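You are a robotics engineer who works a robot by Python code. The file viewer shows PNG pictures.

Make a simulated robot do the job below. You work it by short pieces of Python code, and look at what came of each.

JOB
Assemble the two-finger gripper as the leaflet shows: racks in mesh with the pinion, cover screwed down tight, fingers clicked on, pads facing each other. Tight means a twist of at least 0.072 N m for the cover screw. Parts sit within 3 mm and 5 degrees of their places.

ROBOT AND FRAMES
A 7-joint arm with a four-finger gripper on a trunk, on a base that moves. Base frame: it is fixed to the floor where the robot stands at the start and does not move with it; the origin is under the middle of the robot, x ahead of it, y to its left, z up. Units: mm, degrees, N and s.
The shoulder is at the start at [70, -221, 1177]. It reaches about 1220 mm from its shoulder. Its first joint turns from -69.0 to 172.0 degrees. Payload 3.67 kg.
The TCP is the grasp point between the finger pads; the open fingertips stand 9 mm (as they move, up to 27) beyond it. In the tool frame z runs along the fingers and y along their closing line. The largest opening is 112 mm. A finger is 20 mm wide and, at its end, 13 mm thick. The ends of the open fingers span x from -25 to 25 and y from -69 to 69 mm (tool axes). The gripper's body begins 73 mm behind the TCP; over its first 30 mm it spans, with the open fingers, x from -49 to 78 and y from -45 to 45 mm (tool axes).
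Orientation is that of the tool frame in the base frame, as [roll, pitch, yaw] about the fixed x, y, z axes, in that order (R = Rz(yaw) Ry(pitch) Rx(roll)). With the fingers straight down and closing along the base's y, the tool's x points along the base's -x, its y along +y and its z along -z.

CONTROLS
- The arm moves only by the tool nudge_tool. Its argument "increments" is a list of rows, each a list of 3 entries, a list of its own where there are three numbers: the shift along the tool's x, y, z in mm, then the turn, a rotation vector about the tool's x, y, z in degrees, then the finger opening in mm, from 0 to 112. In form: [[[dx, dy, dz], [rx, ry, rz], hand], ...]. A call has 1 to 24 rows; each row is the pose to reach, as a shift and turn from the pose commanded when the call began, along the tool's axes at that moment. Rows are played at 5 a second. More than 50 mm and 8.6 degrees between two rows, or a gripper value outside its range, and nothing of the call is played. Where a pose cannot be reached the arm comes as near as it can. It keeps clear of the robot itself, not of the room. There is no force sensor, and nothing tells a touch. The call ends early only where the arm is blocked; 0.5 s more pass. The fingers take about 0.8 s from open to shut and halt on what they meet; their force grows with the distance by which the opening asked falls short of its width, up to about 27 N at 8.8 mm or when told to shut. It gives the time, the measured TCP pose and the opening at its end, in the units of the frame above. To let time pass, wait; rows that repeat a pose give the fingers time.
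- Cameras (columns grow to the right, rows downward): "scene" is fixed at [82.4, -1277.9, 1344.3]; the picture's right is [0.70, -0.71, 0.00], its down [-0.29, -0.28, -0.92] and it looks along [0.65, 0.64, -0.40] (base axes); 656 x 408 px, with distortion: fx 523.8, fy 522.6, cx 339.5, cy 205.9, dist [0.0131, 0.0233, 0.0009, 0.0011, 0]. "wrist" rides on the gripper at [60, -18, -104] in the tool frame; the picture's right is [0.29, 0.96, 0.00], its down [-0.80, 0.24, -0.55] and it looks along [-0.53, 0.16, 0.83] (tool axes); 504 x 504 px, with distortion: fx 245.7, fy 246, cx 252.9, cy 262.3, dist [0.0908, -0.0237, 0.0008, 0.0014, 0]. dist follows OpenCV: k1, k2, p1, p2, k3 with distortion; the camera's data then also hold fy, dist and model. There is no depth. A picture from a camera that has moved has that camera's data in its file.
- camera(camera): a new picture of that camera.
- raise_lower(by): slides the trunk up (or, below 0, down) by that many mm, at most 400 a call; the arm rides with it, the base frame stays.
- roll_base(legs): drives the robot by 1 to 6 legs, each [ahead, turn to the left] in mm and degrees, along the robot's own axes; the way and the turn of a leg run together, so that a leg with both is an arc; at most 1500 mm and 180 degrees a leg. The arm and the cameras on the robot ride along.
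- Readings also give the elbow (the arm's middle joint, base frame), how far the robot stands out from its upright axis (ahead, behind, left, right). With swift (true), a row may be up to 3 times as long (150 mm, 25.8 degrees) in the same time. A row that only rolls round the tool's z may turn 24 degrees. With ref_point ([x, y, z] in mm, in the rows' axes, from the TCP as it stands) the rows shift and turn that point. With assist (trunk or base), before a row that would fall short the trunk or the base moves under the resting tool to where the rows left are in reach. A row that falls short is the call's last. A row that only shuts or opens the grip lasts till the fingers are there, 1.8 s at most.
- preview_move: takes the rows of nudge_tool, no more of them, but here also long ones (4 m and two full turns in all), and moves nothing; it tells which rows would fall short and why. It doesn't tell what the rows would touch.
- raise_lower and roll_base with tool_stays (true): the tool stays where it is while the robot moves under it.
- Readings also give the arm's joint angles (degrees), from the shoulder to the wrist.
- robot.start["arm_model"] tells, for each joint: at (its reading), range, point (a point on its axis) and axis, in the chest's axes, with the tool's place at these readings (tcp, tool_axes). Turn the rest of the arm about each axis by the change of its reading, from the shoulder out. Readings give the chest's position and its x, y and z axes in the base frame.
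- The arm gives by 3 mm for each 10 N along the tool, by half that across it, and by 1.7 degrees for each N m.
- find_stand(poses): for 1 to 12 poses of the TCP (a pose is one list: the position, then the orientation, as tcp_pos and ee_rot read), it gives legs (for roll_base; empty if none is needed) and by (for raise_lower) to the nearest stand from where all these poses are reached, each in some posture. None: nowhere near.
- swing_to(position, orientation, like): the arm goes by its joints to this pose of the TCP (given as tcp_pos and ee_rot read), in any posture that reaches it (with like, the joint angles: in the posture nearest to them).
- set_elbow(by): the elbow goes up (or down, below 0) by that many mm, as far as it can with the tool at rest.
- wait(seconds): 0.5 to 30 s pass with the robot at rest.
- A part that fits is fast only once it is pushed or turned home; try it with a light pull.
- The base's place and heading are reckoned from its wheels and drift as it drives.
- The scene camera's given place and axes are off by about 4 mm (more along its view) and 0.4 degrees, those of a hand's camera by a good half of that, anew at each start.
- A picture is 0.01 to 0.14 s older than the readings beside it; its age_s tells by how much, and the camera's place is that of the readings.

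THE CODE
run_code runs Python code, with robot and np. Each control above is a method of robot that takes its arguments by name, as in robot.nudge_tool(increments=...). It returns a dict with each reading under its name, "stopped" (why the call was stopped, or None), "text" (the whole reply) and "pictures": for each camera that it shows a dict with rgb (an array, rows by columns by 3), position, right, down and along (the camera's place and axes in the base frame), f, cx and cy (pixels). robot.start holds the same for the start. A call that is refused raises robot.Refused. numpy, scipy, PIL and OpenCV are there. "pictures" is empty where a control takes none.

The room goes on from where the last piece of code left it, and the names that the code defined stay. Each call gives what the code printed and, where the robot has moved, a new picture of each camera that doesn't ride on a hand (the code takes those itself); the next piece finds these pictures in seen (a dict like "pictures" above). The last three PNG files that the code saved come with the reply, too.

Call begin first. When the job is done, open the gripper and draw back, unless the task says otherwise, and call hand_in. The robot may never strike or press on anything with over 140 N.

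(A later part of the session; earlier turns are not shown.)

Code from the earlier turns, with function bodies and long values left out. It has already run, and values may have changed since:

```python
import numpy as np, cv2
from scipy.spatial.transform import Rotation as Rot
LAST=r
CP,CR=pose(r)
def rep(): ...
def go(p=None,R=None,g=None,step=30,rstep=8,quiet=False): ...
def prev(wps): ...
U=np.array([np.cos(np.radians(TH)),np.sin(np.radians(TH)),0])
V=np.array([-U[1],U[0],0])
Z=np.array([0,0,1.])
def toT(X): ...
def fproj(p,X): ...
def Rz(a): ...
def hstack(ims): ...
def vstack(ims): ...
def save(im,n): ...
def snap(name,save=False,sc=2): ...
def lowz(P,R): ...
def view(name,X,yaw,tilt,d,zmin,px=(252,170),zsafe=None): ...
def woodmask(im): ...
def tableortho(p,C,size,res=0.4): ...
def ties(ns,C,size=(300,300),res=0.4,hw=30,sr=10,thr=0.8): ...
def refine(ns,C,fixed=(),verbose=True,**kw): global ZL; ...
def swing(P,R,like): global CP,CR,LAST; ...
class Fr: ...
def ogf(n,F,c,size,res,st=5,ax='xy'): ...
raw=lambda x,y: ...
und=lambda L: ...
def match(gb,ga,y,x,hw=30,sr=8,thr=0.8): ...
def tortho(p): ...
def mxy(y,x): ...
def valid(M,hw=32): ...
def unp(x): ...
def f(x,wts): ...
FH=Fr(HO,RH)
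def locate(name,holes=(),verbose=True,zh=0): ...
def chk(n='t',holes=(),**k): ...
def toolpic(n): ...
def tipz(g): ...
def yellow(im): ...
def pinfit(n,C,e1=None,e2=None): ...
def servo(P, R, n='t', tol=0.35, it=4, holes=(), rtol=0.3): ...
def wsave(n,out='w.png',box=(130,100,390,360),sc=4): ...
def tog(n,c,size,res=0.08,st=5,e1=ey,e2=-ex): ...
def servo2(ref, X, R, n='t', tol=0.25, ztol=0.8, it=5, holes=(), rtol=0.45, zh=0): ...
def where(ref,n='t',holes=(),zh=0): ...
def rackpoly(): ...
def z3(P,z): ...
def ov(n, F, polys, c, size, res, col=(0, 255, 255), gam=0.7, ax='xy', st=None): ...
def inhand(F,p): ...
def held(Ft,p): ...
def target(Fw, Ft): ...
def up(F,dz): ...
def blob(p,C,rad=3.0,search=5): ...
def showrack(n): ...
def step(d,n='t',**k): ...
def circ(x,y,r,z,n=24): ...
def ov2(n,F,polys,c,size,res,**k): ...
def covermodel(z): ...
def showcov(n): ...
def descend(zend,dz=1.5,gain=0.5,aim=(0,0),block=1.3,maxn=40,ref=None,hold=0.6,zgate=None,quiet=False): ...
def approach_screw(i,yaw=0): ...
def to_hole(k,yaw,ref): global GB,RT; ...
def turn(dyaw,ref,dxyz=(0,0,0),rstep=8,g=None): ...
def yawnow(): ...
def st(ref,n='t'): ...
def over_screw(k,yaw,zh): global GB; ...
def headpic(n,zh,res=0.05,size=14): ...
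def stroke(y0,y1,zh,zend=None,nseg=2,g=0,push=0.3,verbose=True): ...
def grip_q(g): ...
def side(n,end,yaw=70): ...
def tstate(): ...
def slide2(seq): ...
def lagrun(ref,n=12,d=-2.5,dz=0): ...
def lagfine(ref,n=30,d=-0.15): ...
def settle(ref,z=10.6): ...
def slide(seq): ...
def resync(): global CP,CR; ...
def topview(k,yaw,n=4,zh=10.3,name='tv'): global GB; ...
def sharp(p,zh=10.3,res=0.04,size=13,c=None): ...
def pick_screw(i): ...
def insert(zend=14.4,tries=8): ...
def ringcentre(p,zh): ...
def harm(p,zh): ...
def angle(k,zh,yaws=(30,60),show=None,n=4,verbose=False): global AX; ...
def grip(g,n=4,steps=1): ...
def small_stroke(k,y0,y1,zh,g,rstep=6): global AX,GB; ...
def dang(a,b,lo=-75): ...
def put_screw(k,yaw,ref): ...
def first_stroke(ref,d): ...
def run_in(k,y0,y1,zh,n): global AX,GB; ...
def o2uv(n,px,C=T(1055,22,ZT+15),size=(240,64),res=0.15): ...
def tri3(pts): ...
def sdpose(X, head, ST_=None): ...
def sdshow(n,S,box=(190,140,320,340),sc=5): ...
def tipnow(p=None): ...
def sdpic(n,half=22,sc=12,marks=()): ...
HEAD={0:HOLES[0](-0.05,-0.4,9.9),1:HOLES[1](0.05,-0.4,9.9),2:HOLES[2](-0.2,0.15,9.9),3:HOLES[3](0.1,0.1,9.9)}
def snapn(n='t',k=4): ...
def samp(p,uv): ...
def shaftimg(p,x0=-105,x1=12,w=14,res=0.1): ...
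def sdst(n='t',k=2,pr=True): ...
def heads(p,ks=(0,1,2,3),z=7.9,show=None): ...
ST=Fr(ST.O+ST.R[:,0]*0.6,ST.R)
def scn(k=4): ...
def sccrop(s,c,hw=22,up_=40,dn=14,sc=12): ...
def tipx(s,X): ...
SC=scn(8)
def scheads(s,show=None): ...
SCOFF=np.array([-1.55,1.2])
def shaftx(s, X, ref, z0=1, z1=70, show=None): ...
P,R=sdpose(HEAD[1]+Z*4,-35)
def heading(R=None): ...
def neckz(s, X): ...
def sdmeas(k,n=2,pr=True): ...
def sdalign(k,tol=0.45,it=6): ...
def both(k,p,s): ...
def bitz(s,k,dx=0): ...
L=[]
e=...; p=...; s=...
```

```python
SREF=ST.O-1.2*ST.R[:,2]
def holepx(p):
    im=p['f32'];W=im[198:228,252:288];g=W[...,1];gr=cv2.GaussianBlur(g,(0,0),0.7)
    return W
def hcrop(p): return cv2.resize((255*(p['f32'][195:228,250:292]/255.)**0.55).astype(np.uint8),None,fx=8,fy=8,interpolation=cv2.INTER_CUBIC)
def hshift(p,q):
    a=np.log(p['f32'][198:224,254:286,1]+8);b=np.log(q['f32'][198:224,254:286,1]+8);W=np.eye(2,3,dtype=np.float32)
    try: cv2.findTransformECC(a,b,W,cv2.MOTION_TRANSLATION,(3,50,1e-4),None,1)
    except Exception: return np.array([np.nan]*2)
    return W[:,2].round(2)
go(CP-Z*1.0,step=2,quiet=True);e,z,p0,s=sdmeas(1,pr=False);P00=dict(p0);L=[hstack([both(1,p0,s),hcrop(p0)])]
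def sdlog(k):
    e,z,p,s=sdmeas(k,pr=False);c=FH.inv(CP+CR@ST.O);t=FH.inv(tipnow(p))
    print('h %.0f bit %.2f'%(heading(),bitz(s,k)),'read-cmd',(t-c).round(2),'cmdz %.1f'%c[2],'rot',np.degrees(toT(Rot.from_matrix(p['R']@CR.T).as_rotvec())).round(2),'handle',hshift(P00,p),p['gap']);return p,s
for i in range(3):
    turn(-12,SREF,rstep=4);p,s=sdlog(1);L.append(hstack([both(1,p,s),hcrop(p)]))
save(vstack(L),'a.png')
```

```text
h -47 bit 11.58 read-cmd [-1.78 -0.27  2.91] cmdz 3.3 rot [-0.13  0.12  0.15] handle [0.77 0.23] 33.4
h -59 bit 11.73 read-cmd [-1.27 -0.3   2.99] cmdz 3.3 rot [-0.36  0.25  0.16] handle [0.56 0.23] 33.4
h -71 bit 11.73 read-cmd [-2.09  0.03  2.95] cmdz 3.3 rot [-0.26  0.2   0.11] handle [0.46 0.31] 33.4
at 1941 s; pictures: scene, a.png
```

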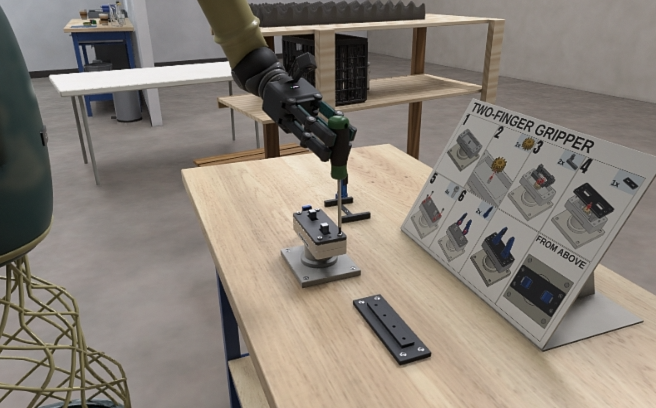

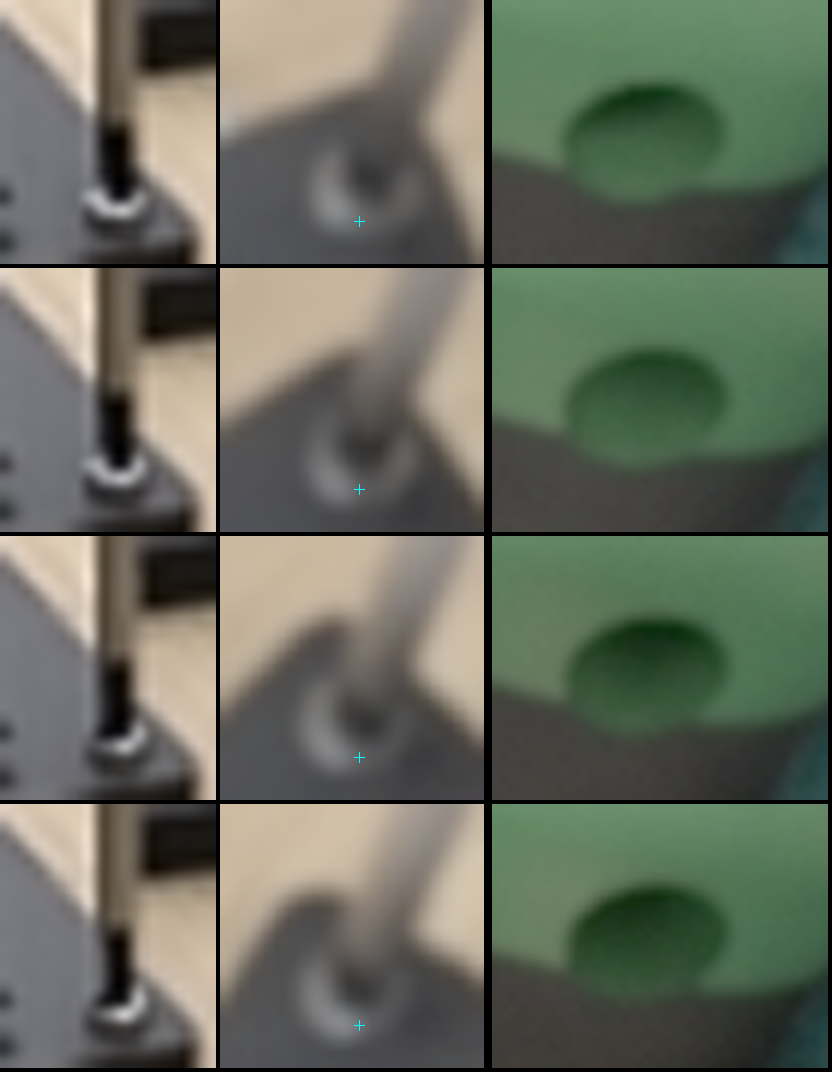

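```python
L=[]
for i in range(3):
    turn(-12,SREF,rstep=4);p,s=sdlog(1);L.append(hstack([both(1,p,s),hcrop(p)]))
    if abs(hshift(P00,p)[0])>2.5 or bitz(s,1)>12.8:break
save(vstack(L),'a.png')
```

```text
h -83 bit 11.78 read-cmd [-2.3   0.79  3.82] cmdz 3.3 rot [-0.1   0.41  0.33] handle [0.25 0.72] 33.4
h -95 bit 11.78 read-cmd [-2.02  1.85  3.33] cmdz 3.3 rot [-0.1   0.25  0.24] handle [0.89 0.49] 33.4
h -107 bit 11.72 read-cmd [-2.    0.72  2.89] cmdz 3.3 rot [-0.04  0.36  0.62] handle [1.15 0.26] 33.4
at 1944 s; pictures: scene, a.png
```

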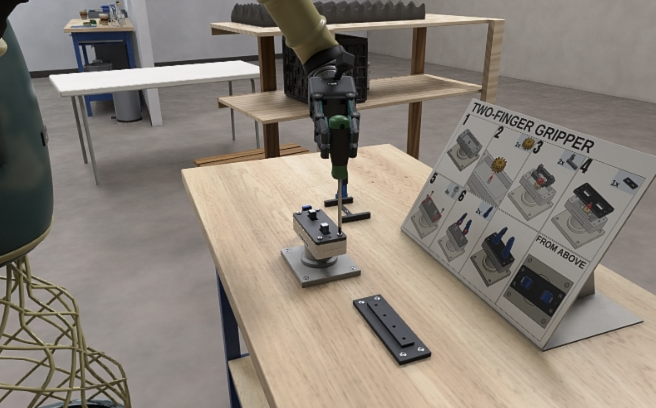

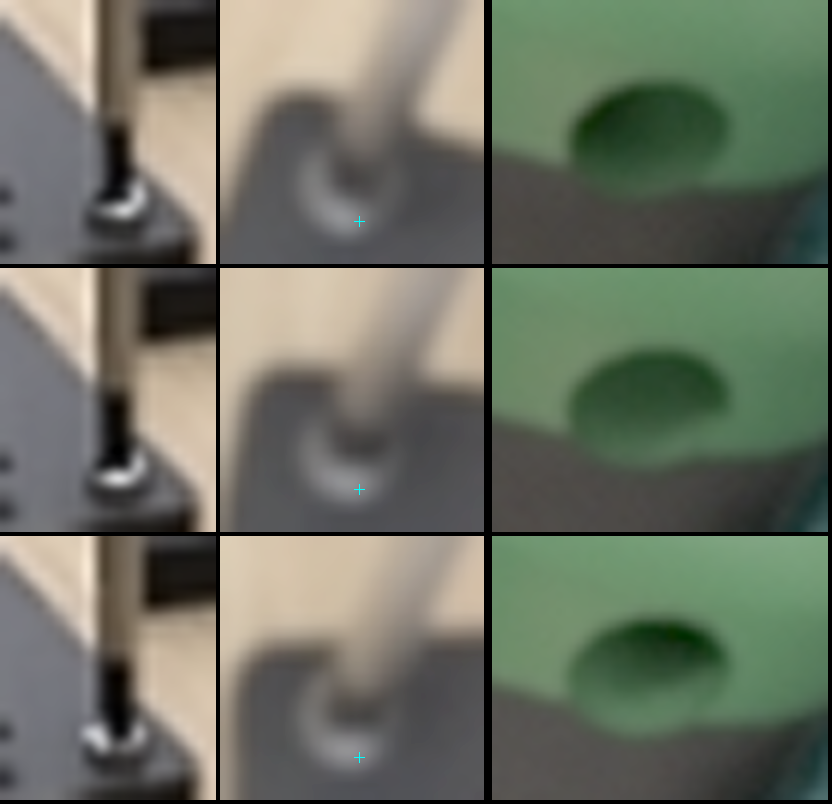

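```python
L=[]
for i in range(2):
    turn(-7,SREF,rstep=3.5);p,s=sdlog(1);L.append(hstack([both(1,p,s),hcrop(p)]))
    if abs(hshift(P00,p)[0])>2.5 or bitz(s,1)>12.8:break
turn(2,SREF,rstep=2);p,s=sdlog(1)
for dz in(3,3,4):
    go(CP+Z*dz,step=1.5,quiet=True);p,s=sdlog(1)
L.append(hstack([both(1,p,s),hcrop(p)]));sdmeas(1)
save(vstack(L),'a.png')
```

```text
h -114 bit 11.73 read-cmd [-1.53  1.76  3.19] cmdz 3.3 rot [0.03 0.34 0.52] handle [1.06 0.11] 33.4
h -121 bit 11.68 read-cmd [-1.78  1.11  2.44] cmdz 3.3 rot [0.38 0.35 0.33] handle [ 0.97 -0.1 ] 33.4
h -119 bit 11.65 read-cmd [-1.72  1.21  2.02] cmdz 3.3 rot [-0.13  0.06 -0.29] handle [ 0.97 -0.15] 33.4
h -119 bit 11.60 read-cmd [-0.91  1.45  0.38] cmdz 6.3 rot [ 0.34  0.03 -0.19] handle [ 0.95 -0.14] 33.4
h -119 bit 14.14 read-cmd [-0.02  0.43 -0.21] cmdz 9.3 rot [ 0.06 -0.23 -0.23] handle [ 0.99 -0.18] 33.4
h -119 bit 18.21 read-cmd [-0.13 -1.46 -0.33] cmdz 13.3 rot [ 0.16 -0.22 -0.23] handle [ 0.96 -0.17] 33.4
h -119 e [ 1.24 -1.76] (al 1.29 la 1.47 r 2.29 n4) z 12.97 cmd [ 1.12  1.43 13.3 ] rot [ 0.16 -0.22 -0.23] 33.4
at 1949 s; pictures: scene, a.png
```

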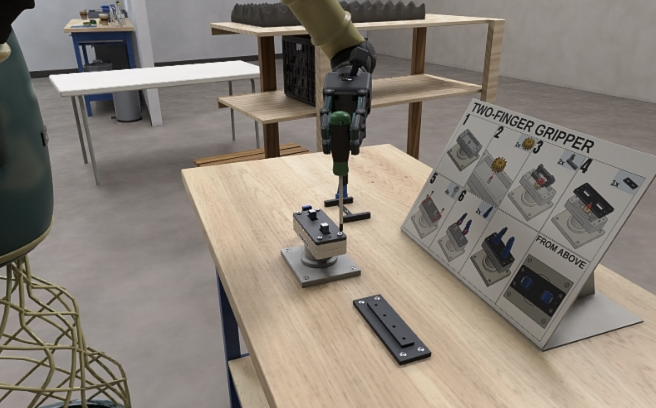

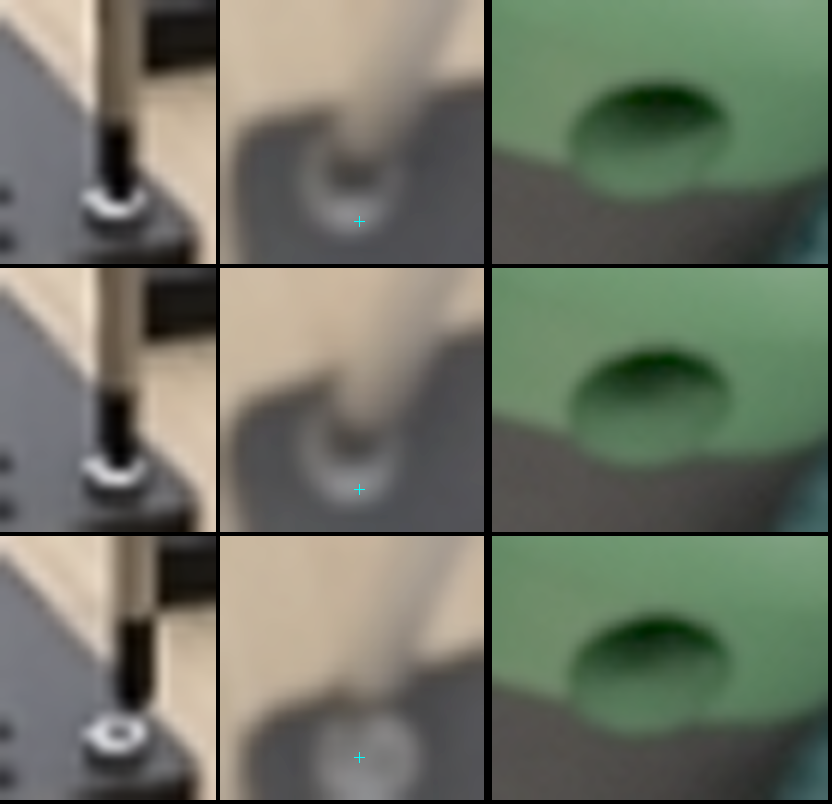

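```python
def hover(k,h,dz=4,corr=True):
    a=np.radians(h);off=-(U*np.cos(a)+V*np.sin(a))*1.2
    P,R=sdpose(HEAD[k]+Z*dz+off,h);tip=CP+CR@ST.O
    if np.linalg.norm((tip-HEAD[k])[:2])>6:
        go(CP+Z*(FH(0,0,34)[2]-tip[2]),step=10,quiet=True);P2,_=sdpose(HEAD[k]+Z*24+off,h)
        go(P2,R,step=15,rstep=6,quiet=True)
    else:
        if tip[2]<HEAD[k][2]+3:go(CP+Z*(HEAD[k][2]+4-tip[2]),step=3,quiet=True)
        turn(h-heading(),SREF,rstep=6)
    go(P,R,step=6,quiet=True)
def seat(k,zend=4.5,L=None):
    e,z,p,s=sdalign(k)
    while FH.inv(CP+CR@ST.O)[2]>zend+0.01:
        zc=FH.inv(CP+CR@ST.O)[2];dz=min(1.3,zc-zend)
        go(CP-Z*dz-(FH.R[:,:2]@e*0.5 if zc>11 else 0),step=2,quiet=True);e,z,p,s=sdmeas(k,pr=zc>11)
        b=bitz(s,k);print('   cmdz %.1f read %.1f bit %.2f'%(zc-dz,z,b))
        if L is not None:L.append(both(k,p,s))
        if zc-dz<9 and b-(zc-dz)>7.2:break
    return p,s
hover(1,-76);L=[];p,s=seat(1,L=L)
save(vstack([hstack(L[-6:-3]),hstack(L[-3:])]),'a.png')
```

```text
h -76 e [-0.47 -2.7 ] (al 1.14 la -1.41 r 0.96 n4) z 14.80 cmd [-0.29  1.16 13.9 ] rot [ 0.09  0.24 -0.01] 33.4
h -76 e [ 0.71 -0.26] (al -0.31 la 0.47 r 0.96 n4) z 13.25 cmd [ 0.03  3.06 13.9 ] rot [ 0.19  0.25 -0.02] 33.4
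h -76 e [ 0.38 -0.31] (al 0.05 la 0.22 r 0.56 n4) z 13.46 cmd [-0.47  3.24 13.9 ] rot [ 0.15  0.22 -0.02] 33.4
h -76 e [-0.78 -1.01] (al 0.18 la -1.14 r -0.18 n4) z 12.08 cmd [-0.73  3.45 13.9 ] rot [ 0.2   0.21 -0.  ] 33.4
h -76 e [-0.25  0.01] (al -0.52 la -0.34 r -0.11 n4) z 12.70 cmd [-0.19  4.16 13.9 ] rot [ 0.15  0.21 -0.07] 33.4
h -76 e [0.48 1.25] (al -1.43 la 0.69 r 0.07 n4) z 12.33 cmd [-0.06  4.15 12.6 ] rot [0.18 0.25 0.1 ] 33.4
   cmdz 12.6 read 12.3 bit 19.68
h -76 e [-0.98 -1.14] (al -0.13 la -1.44 r -0.20 n4) z 10.66 cmd [-0.3   3.53 11.3 ] rot [0.16 0.21 0.12] 33.4
   cmdz 11.3 read 10.7 bit 16.98
h -76 e [-0.15  0.84] (al -1.63 la -0.12 r -0.25 n4) z 10.46 cmd [ 0.19  4.1  10.  ] rot [0.19 0.16 0.08] 33.4
   cmdz 10.0 read 10.5 bit 16.53
   cmdz 8.7 read 8.7 bit 14.72
   cmdz 7.4 read 8.4 bit 13.67
   cmdz 6.1 read 8.3 bit 13.23
   cmdz 4.8 read 6.7 bit 12.54
at 1959 s; pictures: scene, a.png
```

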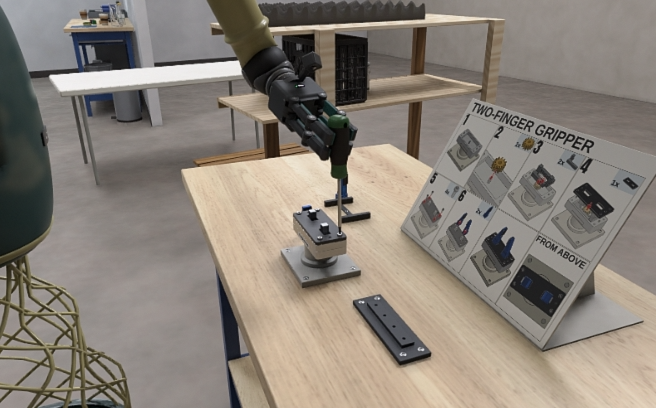

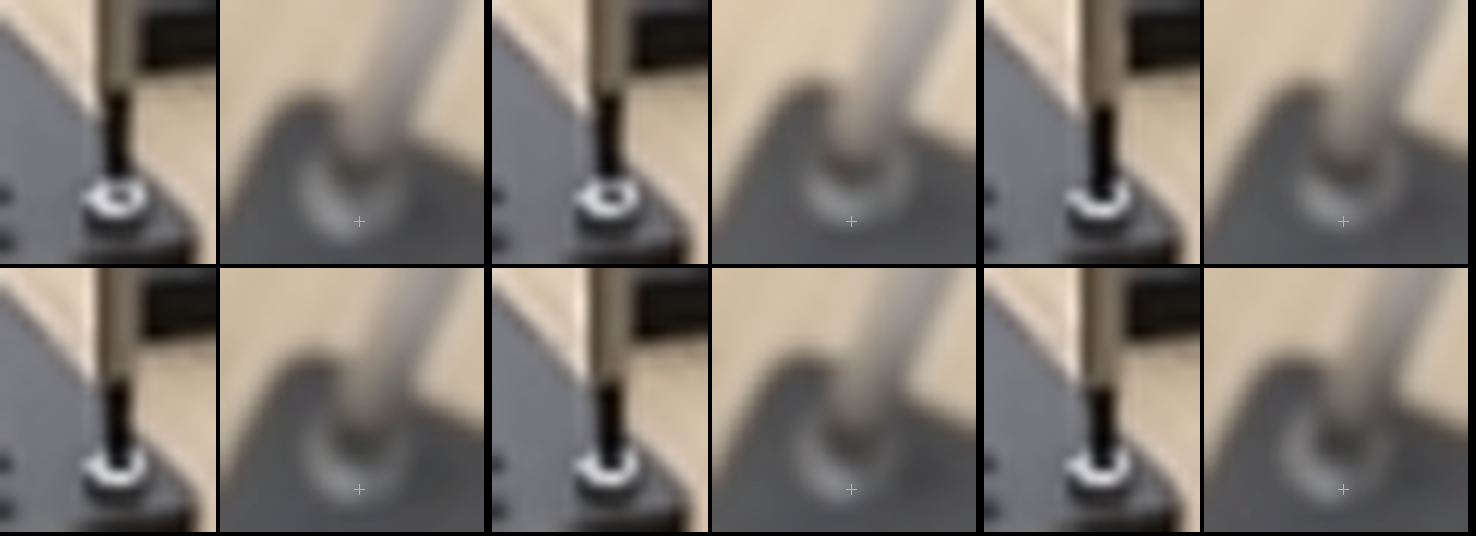

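```python
L=[]
for i in range(2):
    go(CP-Z*0.8,step=2,quiet=True);p,s=sdlog(1);L.append(both(1,p,s))
go(CP+Z*5,step=2,quiet=True);go(CP+Z*6,step=3,quiet=True);p,s=sdlog(1);L.append(both(1,p,s))
hover(2,-42,dz=5);e,z,p,s=sdmeas(2);print(shaftx(s,HEAD[2],SC,14,75).round(2).tolist(),LAST['joint angles'])
save(hstack(L),'a.png')
save(hstack([sccrop(s,fproj(s,HEAD[2])[0]+SCOFF,hw=22,up_=44,dn=10),sdpic('t',half=27,sc=12,marks=[HEAD[2]])]),'b.png')
```

```text
h -76 bit 12.61 read-cmd [-2.29 -0.58  2.96] cmdz 4.0 rot [-0.74  0.35 -0.  ] handle [0.09 0.59] 33.4
h -76 bit 12.59 read-cmd [-2.27 -0.75  3.76] cmdz 3.2 rot [-0.67  0.32 -0.1 ] handle [0.09 0.57] 33.4
h -76 bit 20.44 read-cmd [-1.6   0.24  0.05] cmdz 14.2 rot [0.16 0.18 0.01] handle [0.07 0.6 ] 33.4
h -42 e [-0.53 -1.58] (al 0.20 la -1.56 r 0.05 n32) z 15.15 cmd [-0.89  0.8  14.9 ] rot [-0.06  0.14 -0.04] 33.4
[[75.72, -0.26, 3.3], [73.8, -0.29, 3.29], [71.88, -0.27, 3.2], [69.96, -0.22, 3.07], [68.04, -0.26, 3.07], [66.11, -0.23, 3.1], [64.18, -0.18, 3.13], [62.25, -0.13, 3.17], [60.31, -0.12, 3.13], [58.38, -0.12, 3.29], [56.43, -0.09, 3.26], [54.49, -0.04, 3.31], [52.54, -0.01, 3.5], [50.59, 0.02, 3.51], [48.63, 0.01, 3.45], [46.67, -0.0, 3.48], [44.71, 0.03, 3.44], [42.74, 0.06, 3.43], [40.78, 0.12, 3.34], [38.81, 0.11, 3.3], [36.83, 0.08, 3.28], [34.85, 0.11, 3.25], [32.87, 0.19, 3.22], [30.89, 0.25, 3.18], [28.9, 0.29, 3.27], [26.91, 0.27, 3.31], [24.91, 0.3, 3.42], [22.91, 0.31, 3.49], [20.91, 0.32, 3.6], [18.91, 0.3, 3.38], [16.9, 0.39, 3.35], [14.89, 0.48, 3.1]] [158.5, 3.2, 14.3, 142.8, -119.1, -65.4, -20.4]
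at 1965 s; pictures: scene, a.png, b.png
```

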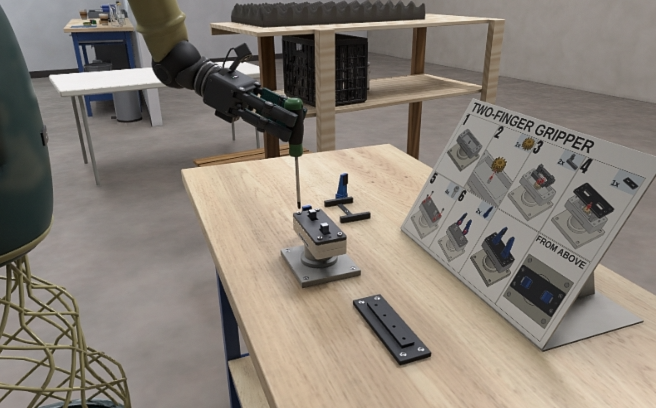

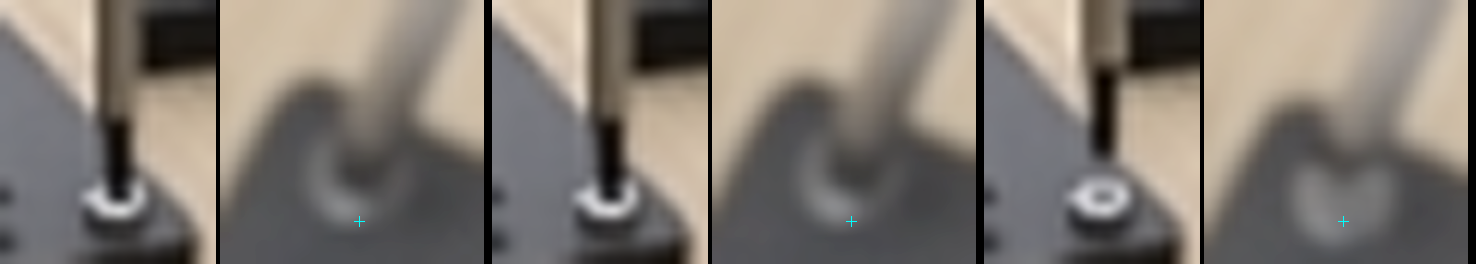

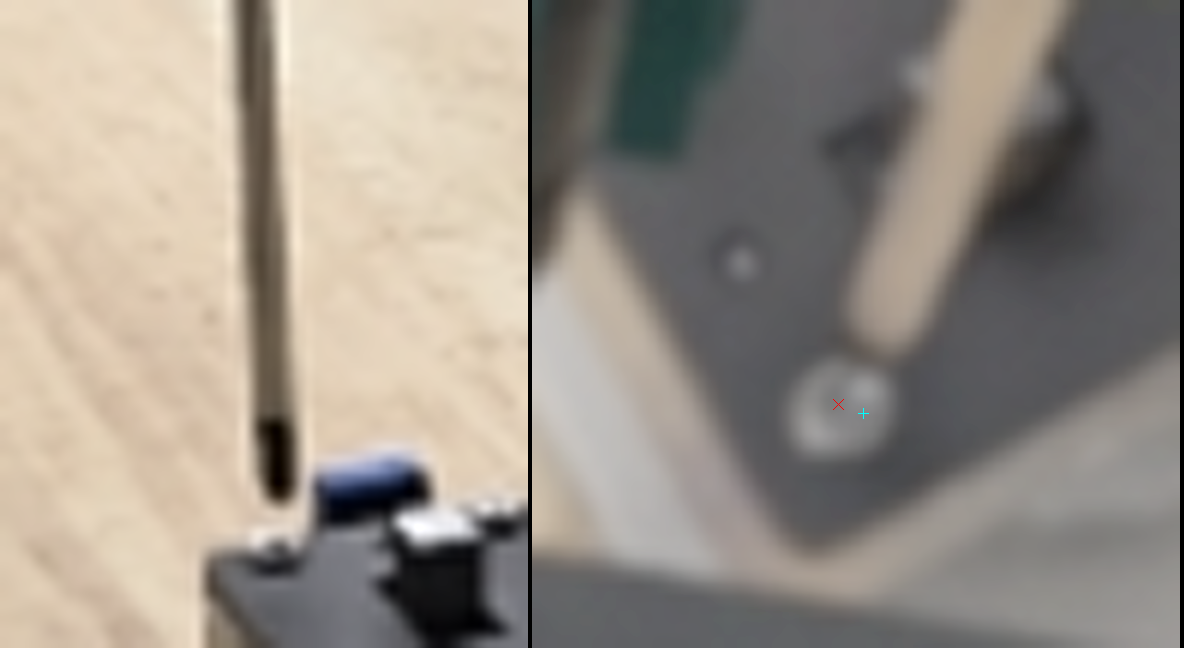

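```python
def sdmeas(k,n=2,pr=True):
    p=snapn('t',n);s=scn(n);t=FH.inv(tipnow(p));c=FH.inv(CP+CR@ST.O);H=FH.inv(HEAD[k]);off,ar,con=heads(p,(k,))[k]
    h=np.radians(heading());al=np.array([np.cos(h),np.sin(h)]);la=np.array([-al[1],al[0]]);d=t[:2]-H[:2]-off
    e_al=d@al+2.7;e_la=d@la+0.3
    sx=shaftx(s,HEAD[k],SC,z0=20,z1=60);sx=sx[(sx[:,2]>2.3)&(sx[:,2]<4)] if len(sx) else sx
    ray=HEAD[k]-np.array(s['position']);mmpx=(ray@np.array(s['along']))/523.8;rr=FH.R.T@np.cross(ray,Z);rr=rr[:2]/np.linalg.norm(rr[:2])
    e_r=np.median(sx[:,1]*mmpx+0.02*(al@rr)*(sx[:,0]-28)) if len(sx) else np.nan
    A=[al*0.4,la];b=[e_al*0.4,e_la]
    if len(sx):A.append(rr);b.append(e_r)
    e=np.linalg.lstsq(np.array(A),np.array(b),rcond=None)[0]
    if pr:print('h %.0f'%np.degrees(h),'e',e.round(2),'(al %.2f la %.2f r %.2f n%d) z %.2f cmd'%(e_al,e_la,e_r,len(sx),t[2]),(c-[H[0],H[1],0]).round(2),'rot',np.degrees(toT(Rot.from_matrix(p['R']@CR.T).as_rotvec())).round(2),p['gap'])
    return e,t[2],p,s
def seat(k,zend=4.5,L=None):
    e,z,p,s=sdalign(k)
    while FH.inv(CP+CR@ST.O)[2]>zend+0.01:
        zc=FH.inv(CP+CR@ST.O)[2];dz=min(1.3,zc-zend)
        go(CP-Z*dz-(FH.R[:,:2]@e*0.4 if zc>12.5 else 0),step=2,quiet=True);e,z,p,s=sdmeas(k,pr=zc>11)
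        b=bitz(s,k);print('   cmdz %.1f read %.1f bit %.2f'%(zc-dz,z,b))
        if L is not None:L.append(both(k,p,s))
        if z-(zc-dz)>3:break
    return p,s
L=[];p,s=seat(2,L=L)
save(vstack([hstack(L[-6:-3]),hstack(L[-3:])]),'a.png')
```

```text
h -42 e [-0.28 -1.77] (al 0.19 la -1.56 r 0.40 n21) z 15.15 cmd [-0.89  0.8  14.9 ] rot [-0.06  0.14 -0.04] 33.4
h -42 e [ 0.45 -0.86] (al -0.28 la -0.42 r 0.90 n21) z 15.41 cmd [-0.7   2.04 14.9 ] rot [-0.1   0.09 -0.06] 33.4
h -42 e [0.45 0.03] (al -0.63 la 0.25 r 0.58 n21) z 15.17 cmd [-1.02  2.64 14.9 ] rot [-0.09  0.15 -0.11] 33.4
h -42 e [ 0.84 -0.11] (al -0.26 la 0.41 r 1.00 n21) z 14.17 cmd [-1.2   2.63 13.6 ] rot [-0.09  0.06 -0.08] 33.4
   cmdz 13.6 read 14.2 bit 19.91
h -42 e [ 0.29 -0.22] (al -0.31 la -0.02 r 0.46 n21) z 12.53 cmd [-1.53  2.67 12.3 ] rot [ 0.    0.09 -0.13] 33.4
   cmdz 12.3 read 12.5 bit 17.89
h -42 e [0.  0.2] (al -0.86 la 0.10 r 0.07 n21) z 12.10 cmd [-1.53  2.67 11.  ] rot [-0.02  0.15 -0.09] 33.4
   cmdz 11.0 read 12.1 bit 17.03
h -42 e [ 0.33 -0.01] (al -0.51 la 0.16 r 0.45 n21) z 11.61 cmd [-1.53  2.67  9.7 ] rot [-0.02  0.14 -0.09] 33.4
   cmdz 9.7 read 11.6 bit 16.38
   cmdz 8.4 read 8.5 bit 14.02
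   cmdz 7.1 read 7.5 bit 12.92
   cmdz 5.8 read 6.8 bit 11.36
   cmdz 4.5 read 6.2 bit 11.37
at 1971 s; pictures: scene, a.png
```

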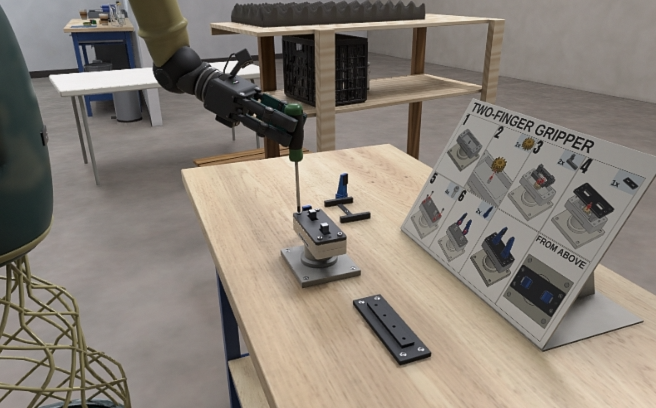

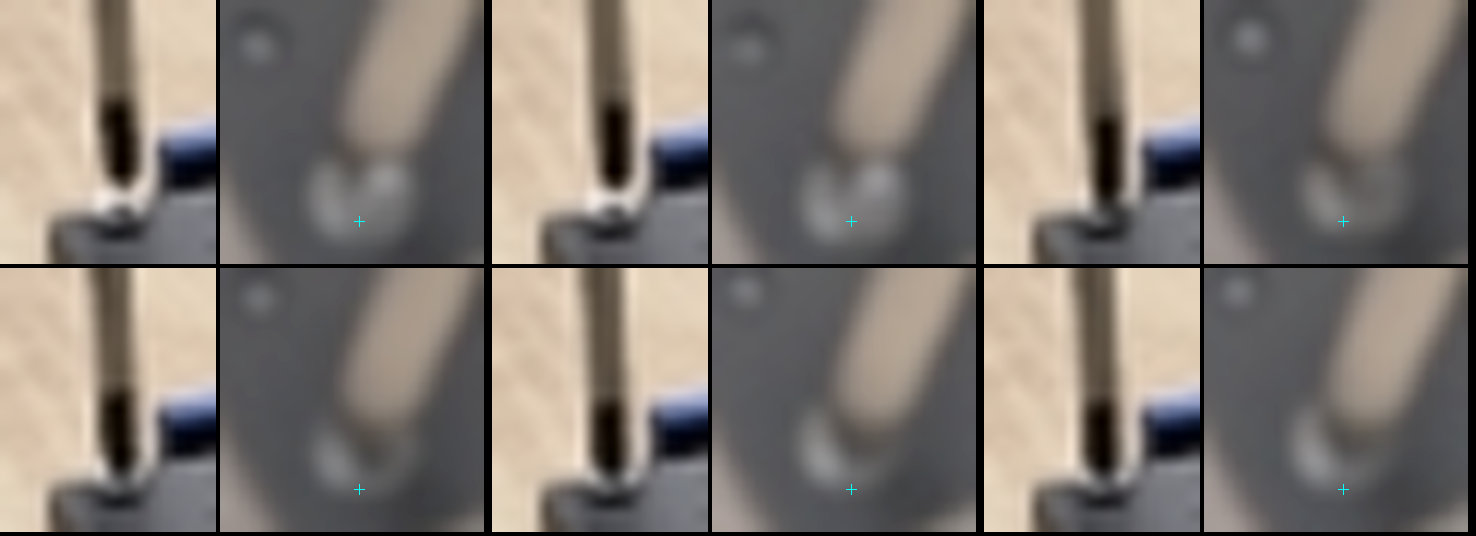

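```python
def stroke(k,tot=84,n=7):
    global P00
    go(CP-Z*(FH.inv(CP+CR@ST.O)[2]-3.3),step=2,quiet=True);P00=dict(snapn('t',2));p,s=sdlog(k);b0=bitz(s,k);L=[both(k,p,s)]
    for i in range(n):
        turn(-tot/n,SREF,rstep=4);p,s=sdlog(k);L.append(both(k,p,s))
        if abs(hshift(P00,p)[0])>3 or bitz(s,k)>b0+0.9:print('slip or rise');break
    return L
def unseat(k):
    turn(2,SREF,rstep=2);go(CP+Z*6,step=1.5,quiet=True);go(CP+Z*5,step=2.5,quiet=True);p,s=sdlog(k);return both(k,p,s)
L=stroke(2);L=(L+L[-1:]*9)[:9]
save(vstack([hstack(L[:3]),hstack(L[3:6]),hstack(L[6:9])]),'a.png')
```

```text
h -42 bit 11.53 read-cmd [-1.93 -2.06  2.75] cmdz 3.3 rot [-0.36  0.02 -0.19] handle [-0.03 -0.02] 33.4
h -54 bit 11.33 read-cmd [-1.94 -0.43  2.29] cmdz 3.3 rot [-0.17  0.12  0.31] handle [0.39 0.48] 33.4
h -66 bit 11.22 read-cmd [-1.34 -0.77  2.48] cmdz 3.3 rot [-0.06 -0.06  0.14] handle [-0.05  0.73] 33.4
h -78 bit 11.47 read-cmd [-1.67  1.18  3.39] cmdz 3.3 rot [-0.09  0.01  0.18] handle [0.01 0.71] 33.4
h -90 bit 11.08 read-cmd [-1.5   1.    2.95] cmdz 3.3 rot [0.11 0.25 0.37] handle [0.49 0.71] 33.4
h -102 bit 11.39 read-cmd [-1.49  1.99  2.  ] cmdz 3.3 rot [-0.22 -0.17  0.49] handle [1.32 0.57] 33.4
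h -114 bit 11.40 read-cmd [-1.    0.73  2.53] cmdz 3.3 rot [-0.21 -0.15  0.35] handle [0.93 0.33] 33.4
h -126 bit 11.41 read-cmd [0.43 1.07 2.45] cmdz 3.3 rot [ 0.19 -0.07  0.57] handle [0.64 0.23] 33.4
at 1978 s; pictures: scene, a.png
```

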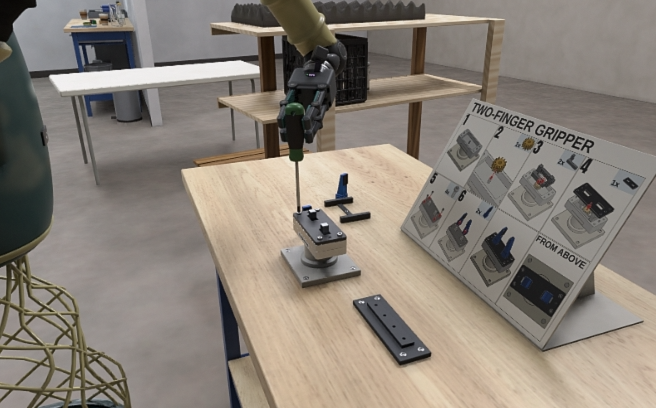

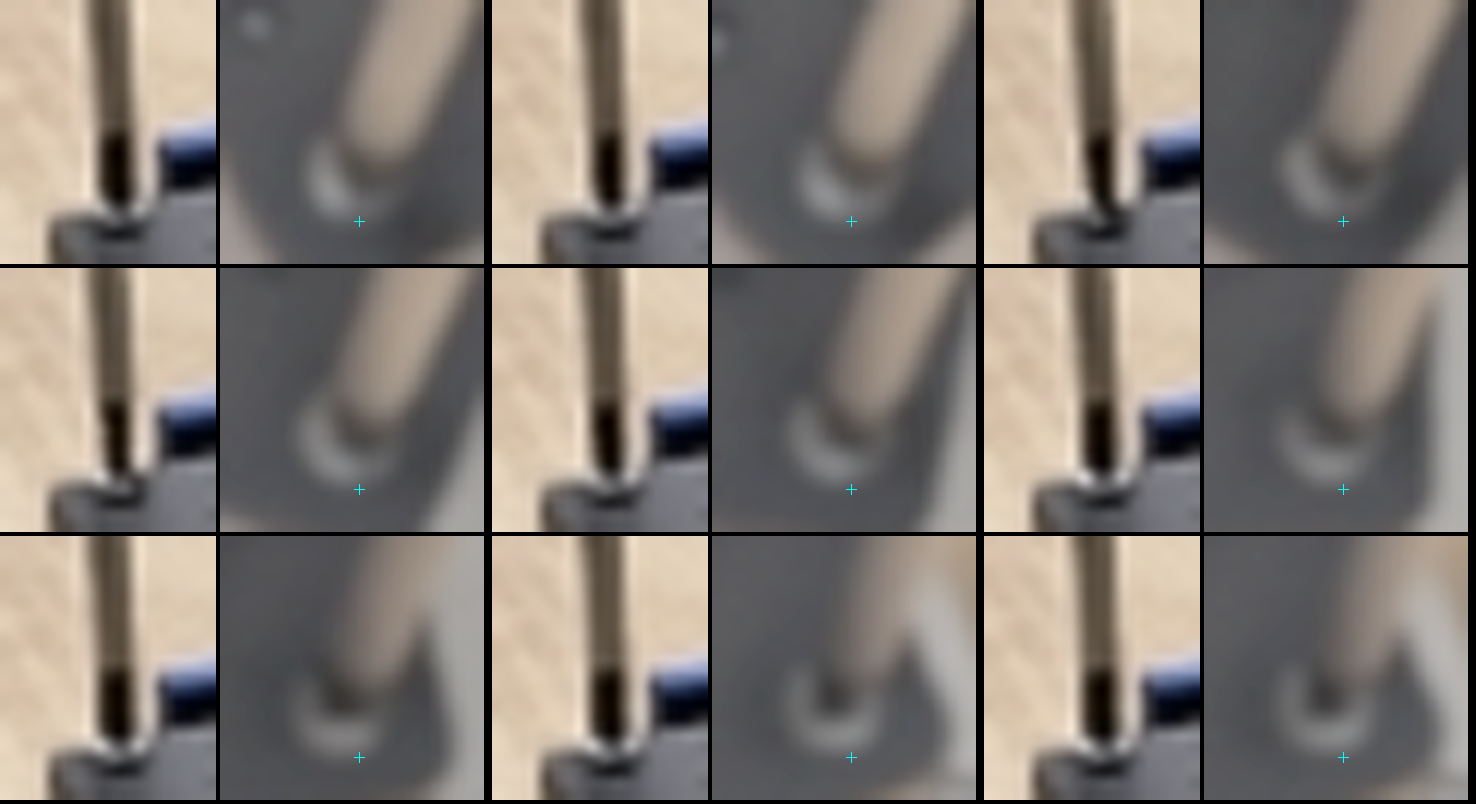

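```python
a=unseat(2);hover(0,-38,dz=5);L=[];p,s=seat(0,L=L);print(LAST['joint angles'])
L=(L[:1]*6+L)[-6:]
save(vstack([hstack(L[:3]),hstack(L[3:])]),'a.png')
```

```text
h -124 bit 19.19 read-cmd [-1.11 -0.51 -0.53] cmdz 14.3 rot [ 0.11 -0.19  0.08] handle [ 0.82 -0.27] 33.4
h -38 e [3.1  0.12] (al 0.73 la 1.91 r 3.15 n4) z 16.25 cmd [-0.95  0.74 14.9 ] rot [ 0.04  0.31 -1.66] 33.4
h -38 e [3.18 0.14] (al 0.81 la 1.98 r 3.21 n4) z 16.13 cmd [-3.12  0.65 14.9 ] rot [ 0.07  0.31 -1.61] 33.4
h -38 e [3.25 0.41] (al 0.72 la 2.24 r 3.18 n4) z 16.23 cmd [-5.34  0.55 14.9 ] rot [ 0.07  0.3  -1.61] 33.4
h -38 e [3.16 0.39] (al 0.72 la 2.17 r 3.10 n4) z 16.29 cmd [-7.61  0.27 14.9 ] rot [ 0.07  0.3  -1.61] 33.4
h -38 e [ 2.16 -0.54] (al 0.78 la 0.84 r 2.43 n4) z 15.55 cmd [-9.83 -0.01 14.9 ] rot [ 0.06  0.3  -1.53] 33.4
h -38 e [ 2.05 -0.77] (al 0.69 la 0.58 r 2.43 n4) z 15.56 cmd [-11.34   0.37  14.9 ] rot [ 0.06  0.3  -1.53] 33.4
h -38 e [ 1.24 -0.02] (al 0.03 la 0.70 r 1.34 n4) z 14.80 cmd [-13.6    1.22  13.6 ] rot [ 0.1   0.34 -2.15] 33.4
   cmdz 13.6 read 14.8 bit 20.57
h -38 e [1.74 0.27] (al 0.23 la 1.23 r 1.71 n4) z 13.99 cmd [-14.09   1.23  12.3 ] rot [ 0.12  0.34 -2.22] 33.4
   cmdz 12.3 read 14.0 bit 20.62
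h -38 e [1.26 0.12] (al 0.11 la 0.82 r 1.28 n4) z 13.64 cmd [-14.09   1.23  11.  ] rot [ 0.1   0.32 -2.15] 33.4
   cmdz 11.0 read 13.6 bit 20.24
h -38 e [1.68 0.04] (al 0.46 la 1.03 r 1.71 n4) z 12.78 cmd [-14.09   1.23   9.7 ] rot [ 0.06  0.32 -2.19] 33.4
   cmdz 9.7 read 12.8 bit 19.38
[160.7, 15.0, 0.3, 143.8, -137.3, -63.6, -23.4]
at 1991 s; pictures: scene, a.png
```

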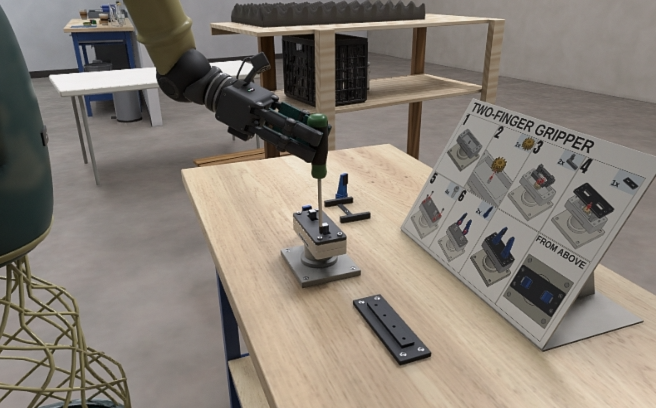

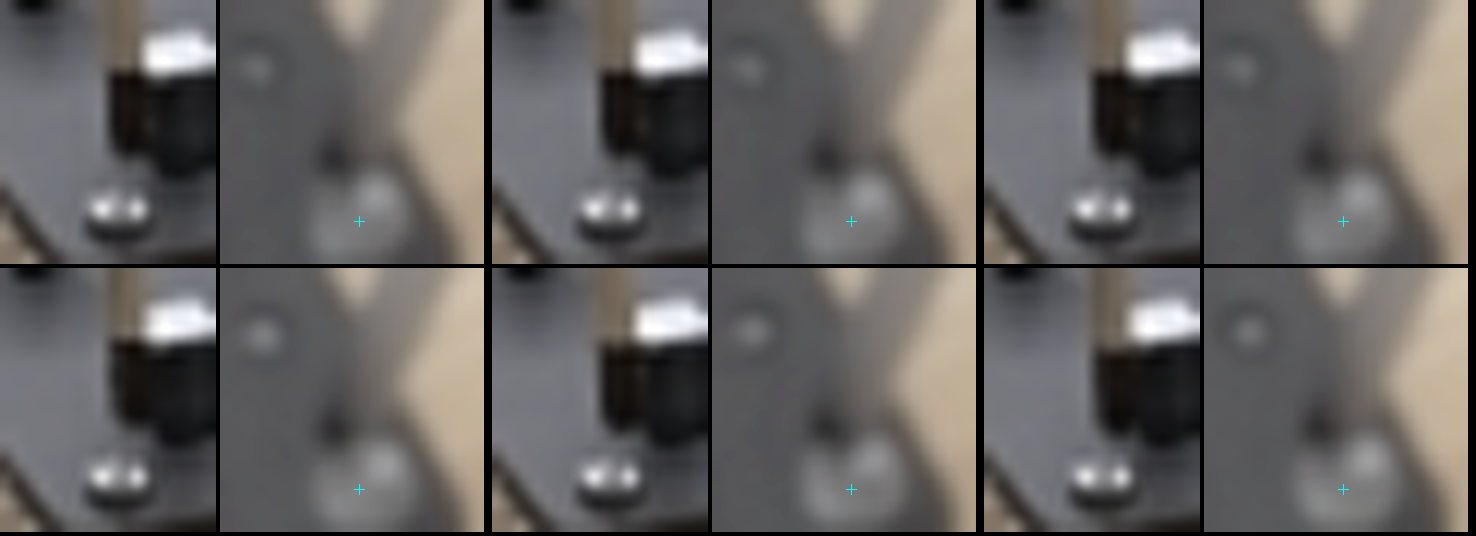

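```python
print(LAST['text']);print({k:v for k,v in LAST.items() if k not in('text','pictures')})
am=robot.start['arm_model'];print(am)
go(CP+Z*10+U*20,step=5);print(LAST['text']);p=snap('t');print(FH.inv(tipnow()),FH.inv(CP+CR@ST.O))
```

```text
t: 1991.0
tcp_pos: [607.5, -687.1, 1118.0]
ee_rot: [180.0, -67.5, -63.0]
finger_gap: 33.4
joint angles: [160.7, 15.0, 0.3, 143.8, -137.3, -63.6, -23.4]
elbow: [313.6, -523.2, 1640.3]
joints allow a turn about the tool's z of: [240.0, -80.0]
trunk travel left (down, up): [-625.0, 215.0]
robot x, y, heading: [206.1, -90.5, -23.3]
stands out: [652.0, 280.0, 300.0, 435.0]
chest position: [207.4, -88.3, 1177.6]
chest axes: [[0.9185, -0.3954, 0.0], [0.3954, 0.9185, 0.0004], [-0.0001, -0.0004, 1.0]]
{'stopped': None, 't': 1991.0, 'tcp_pos': [607.5, -687.1, 1118.0], 'ee_rot': [180.0, -67.5, -63.0], 'finger_gap': 33.4, 'joint angles': [160.7, 15.0, 0.3, 143.8, -137.3, -63.6, -23.4], 'elbow': [313.6, -523.2, 1640.3], "joints allow a turn about the tool's z of": [240.0, -80.0], 'trunk travel left (down, up)': [-625.0, 215.0], 'robot x, y, heading': [206.1, -90.5, -23.3], 'stands out': [652.0, 280.0, 300.0, 435.0], 'chest position': [207.4, -88.3, 1177.6], 'chest axes': [[0.9185, -0.3954, 0.0], [0.3954, 0.9185, 0.0004], [-0.0001, -0.0004, 1.0]]}
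{'at': [169.46, 23.6, 6.0, 124.03, -31.63, -51.55, 22.7], 'range': [[-66.0, 170.0], [-23.0, 147.0], [-147.0, 147.0], [2.0, 144.0], [-164.0, 164.0], [-115.0, 115.0], [-172.0, 172.0]], 'point': [[69.9, -135.7, 0.1], [69.9, -221.0, 0.2], [96.0, -283.4, 140.8], [193.0, -425.5, 463.6], [329.3, -389.1, 392.7], [565.2, -290.1, 190.0], [565.3, -290.1, 135.0]], 'axis': [[0.0, -1.0, 0.0004], [0.9831, -0.0001, -0.1828], [0.1675, -0.4, 0.9011], [-0.03, 0.9115, 0.4102], [0.7229, 0.3032, -0.6209], [0.3876, -0.9218, 0.0011], [0.0016, -0.0005, -1.0]], 'slides': [False, False, False, False, False, False, False], 'tcp': [565.6, -290.2, -31.5], 'tool_axes': [[-1.0, -0.0018, -0.0016], [-0.0018, 1.0, -0.0005], [0.0016, -0.0005, -1.0]]}
tcp [ 625.6 -695.1 1127. ] err [12.41 -5.9   2.43] rot err [ 0.16  0.26 -2.17] gap 33.4 q [160.9, 14.4, 0.5, 141.3, -135.9, -61.4, -25.2]
t: 1992.4
tcp_pos: [625.6, -695.1, 1127.0]
ee_rot: [179.9, -67.5, -62.9]
finger_gap: 33.4
joint angles: [160.9, 14.4, 0.5, 141.3, -135.9, -61.4, -25.2]
elbow: [316.1, -515.9, 1640.3]
joints allow a turn about the tool's z of: [250.0, -80.0]
trunk travel left (down, up): [-625.0, 215.0]
robot x, y, heading: [206.1, -90.5, -23.3]
stands out: [672.0, 280.0, 300.0, 436.0]
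chest position: [207.6, -88.5, 1177.6]
chest axes: [[0.9185, -0.3954, -0.0003], [0.3954, 0.9185, 0.0004], [0.0001, -0.0005, 1.0]]
[ -0.2  -55.22  21.98] [-12.05 -54.87  19.7 ]
at 1992 s; pictures: scene
```

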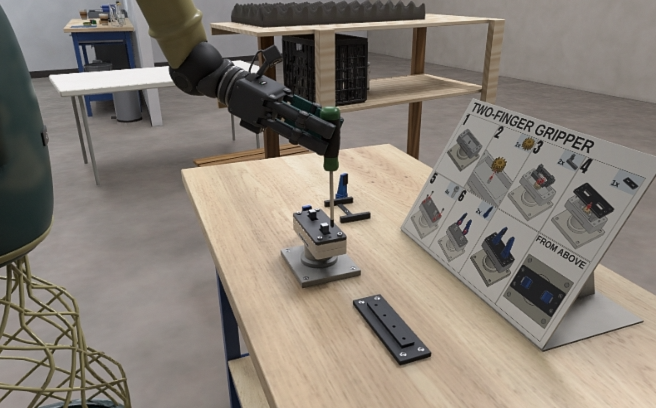

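```python
p=snap('t');CP,CR=p['P'].copy(),p['R'].copy()
go(CP+Z*30,step=10)
LAST=robot.raise_lower(by=-180,tool_stays=True);print(LAST['text']);rep()
p=snap('t');CP,CR=p['P'].copy(),p['R'].copy();print(FH.inv(tipnow()),heading())
for k,h0 in((0,-28),(2,-28),(3,-25)):
    print(k,prev([sdpose(HEAD[k]+Z*20,h0),sdpose(HEAD[k]-Z*6,h0),sdpose(HEAD[k]-Z*6,-80),sdpose(HEAD[k]-Z*6,-130)]))
```

```text
tcp [ 626.7 -694.8 1157.9] err [ 1.22 -0.24  0.94] rot err [-0.07 -0.04 -0.03] gap 33.4 q [164.9, 13.7, 0.4, 140.7, -133.0, -58.2, -28.8]
t: 1994.7
tcp_pos: [626.9, -694.4, 1158.2]
ee_rot: [179.9, -67.5, -62.9]
finger_gap: 33.4
joint angles: [168.9, 12.9, 0.2, 140.0, -129.6, -55.1, -32.9]
elbow: [258.4, -479.9, 1636.2]
out of reach, approached as far as the arm can: row 1
trunk travel left (down, up): [-592.0, 248.0]
robot x, y, heading: [206.1, -90.5, -23.3]
stands out: [672.0, 280.0, 300.0, 435.0]
chest position: [205.7, -87.5, 1144.1]
chest axes: [[0.9185, -0.3954, -0.0003], [0.3954, 0.9185, 0.0003], [0.0001, -0.0004, 1.0]]
tcp [ 626.9 -694.4 1158.2] err [1.42 0.16 1.24] rot err [-0.07 -0.04 -0.03] gap 33.4 q [168.9, 12.9, 0.2, 140.0, -129.6, -55.1, -32.9]
[  1.88 -53.96  52.49] -40.14826041264609
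would fall short: row 1, 2, 3 (row 1: joint 1, 4 at its end (1 is at the shoulder); short by 11.0 mm and 4.0 degrees; another posture of the arm reaches the last pose; with assist the robot looks for a place from which the rows are in reach)
0 None
would fall short: row 1, 2, 3 (row 1: joint 1, 4 at its end (1 is at the shoulder); short by 47.0 mm and 5.0 degrees; another posture of the arm reaches the last pose; with assist the robot looks for a place from which the rows are in reach)
2 None
every row is in reach
3 None
at 1995 s; pictures: scene
```

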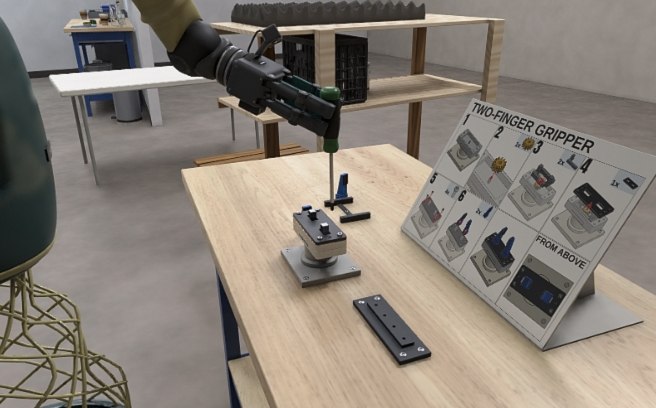

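```python
LAST=robot.raise_lower(by=190,tool_stays=True);print(LAST['text']);rep()
p=snap('t');CP,CR=p['P'].copy(),p['R'].copy();print(FH.inv(tipnow()),heading())
for k,h0 in((0,-28),(2,-28),(3,-25),(1,-25)):
    print(k);prev([sdpose(HEAD[k]+Z*20,h0),sdpose(HEAD[k]-Z*6,h0),sdpose(HEAD[k]-Z*6,-80),sdpose(HEAD[k]-Z*6,-125)])
```

```text
t: 1998.2
tcp_pos: [626.8, -694.9, 1157.8]
ee_rot: [179.9, -67.5, -62.9]
finger_gap: 33.4
joint angles: [142.6, 16.6, 1.9, 140.1, -144.7, -74.0, -13.7]
elbow: [427.5, -585.0, 1705.0]
trunk travel left (down, up): [-782.0, 58.0]
robot x, y, heading: [206.1, -90.5, -23.3]
stands out: [672.0, 280.0, 300.0, 446.0]
chest position: [205.9, -89.2, 1332.4]
chest axes: [[0.9185, -0.3954, -0.0002], [0.3954, 0.9185, 0.0005], [0.0, -0.0005, 1.0]]
tcp [ 626.8 -694.9 1157.8] err [-1.01 -0.68  0.33] rot err [-0.07 -0.02 -0.02] gap 33.4 q [142.6, 16.6, 1.9, 140.1, -144.7, -74.0, -13.7]
[  2.02 -54.44  52.09] -40.16005545389903
0
would fall short: row 1, 2 (row 1: joint 4, 5 at its end (1 is at the shoulder); short by 4.0 mm and 1.0 degrees; another posture of the arm reaches the last pose; with assist the robot looks for a place from which the rows are in reach)
2
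would fall short: row 1 (row 1: joint 4 at its end (1 is at the shoulder); short by 34.0 mm and 4.0 degrees; another posture of the arm reaches the last pose; with assist the robot looks for a place from which the rows are in reach)
3
every row is in reach
1
would fall short: row 1, 2 (row 1: joint 5 at its end (1 is at the shoulder); short by 4.0 mm and 2.0 degrees; another posture of the arm reaches the last pose; with assist the robot looks for a place from which the rows are in reach)
at 1998 s; pictures: scene
```

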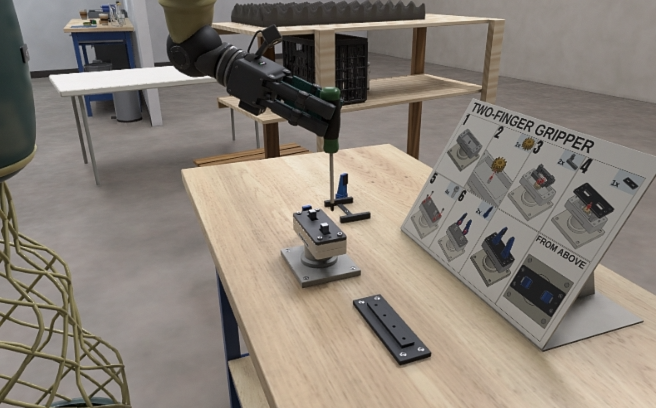

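```python
for k,h0,h1 in((0,-38,-130),(0,-38,-140),(2,-38,-130),(2,-40,-140),(3,-30,-135),(1,-32,-135)):
    print(k,h0,h1);prev([sdpose(HEAD[k]+Z*24,-50),sdpose(HEAD[k]+Z*5,h0),sdpose(HEAD[k]-Z*6,h0),sdpose(HEAD[k]-Z*6,-80),sdpose(HEAD[k]-Z*6,h1)])
```

```text
0 -38 -130
every row is in reach
0 -38 -140
every row is in reach
2 -38 -130
every row is in reach
2 -40 -140
every row is in reach
3 -30 -135
every row is in reach
1 -32 -135
every row is in reach
at 1998 s; pictures: scene
```

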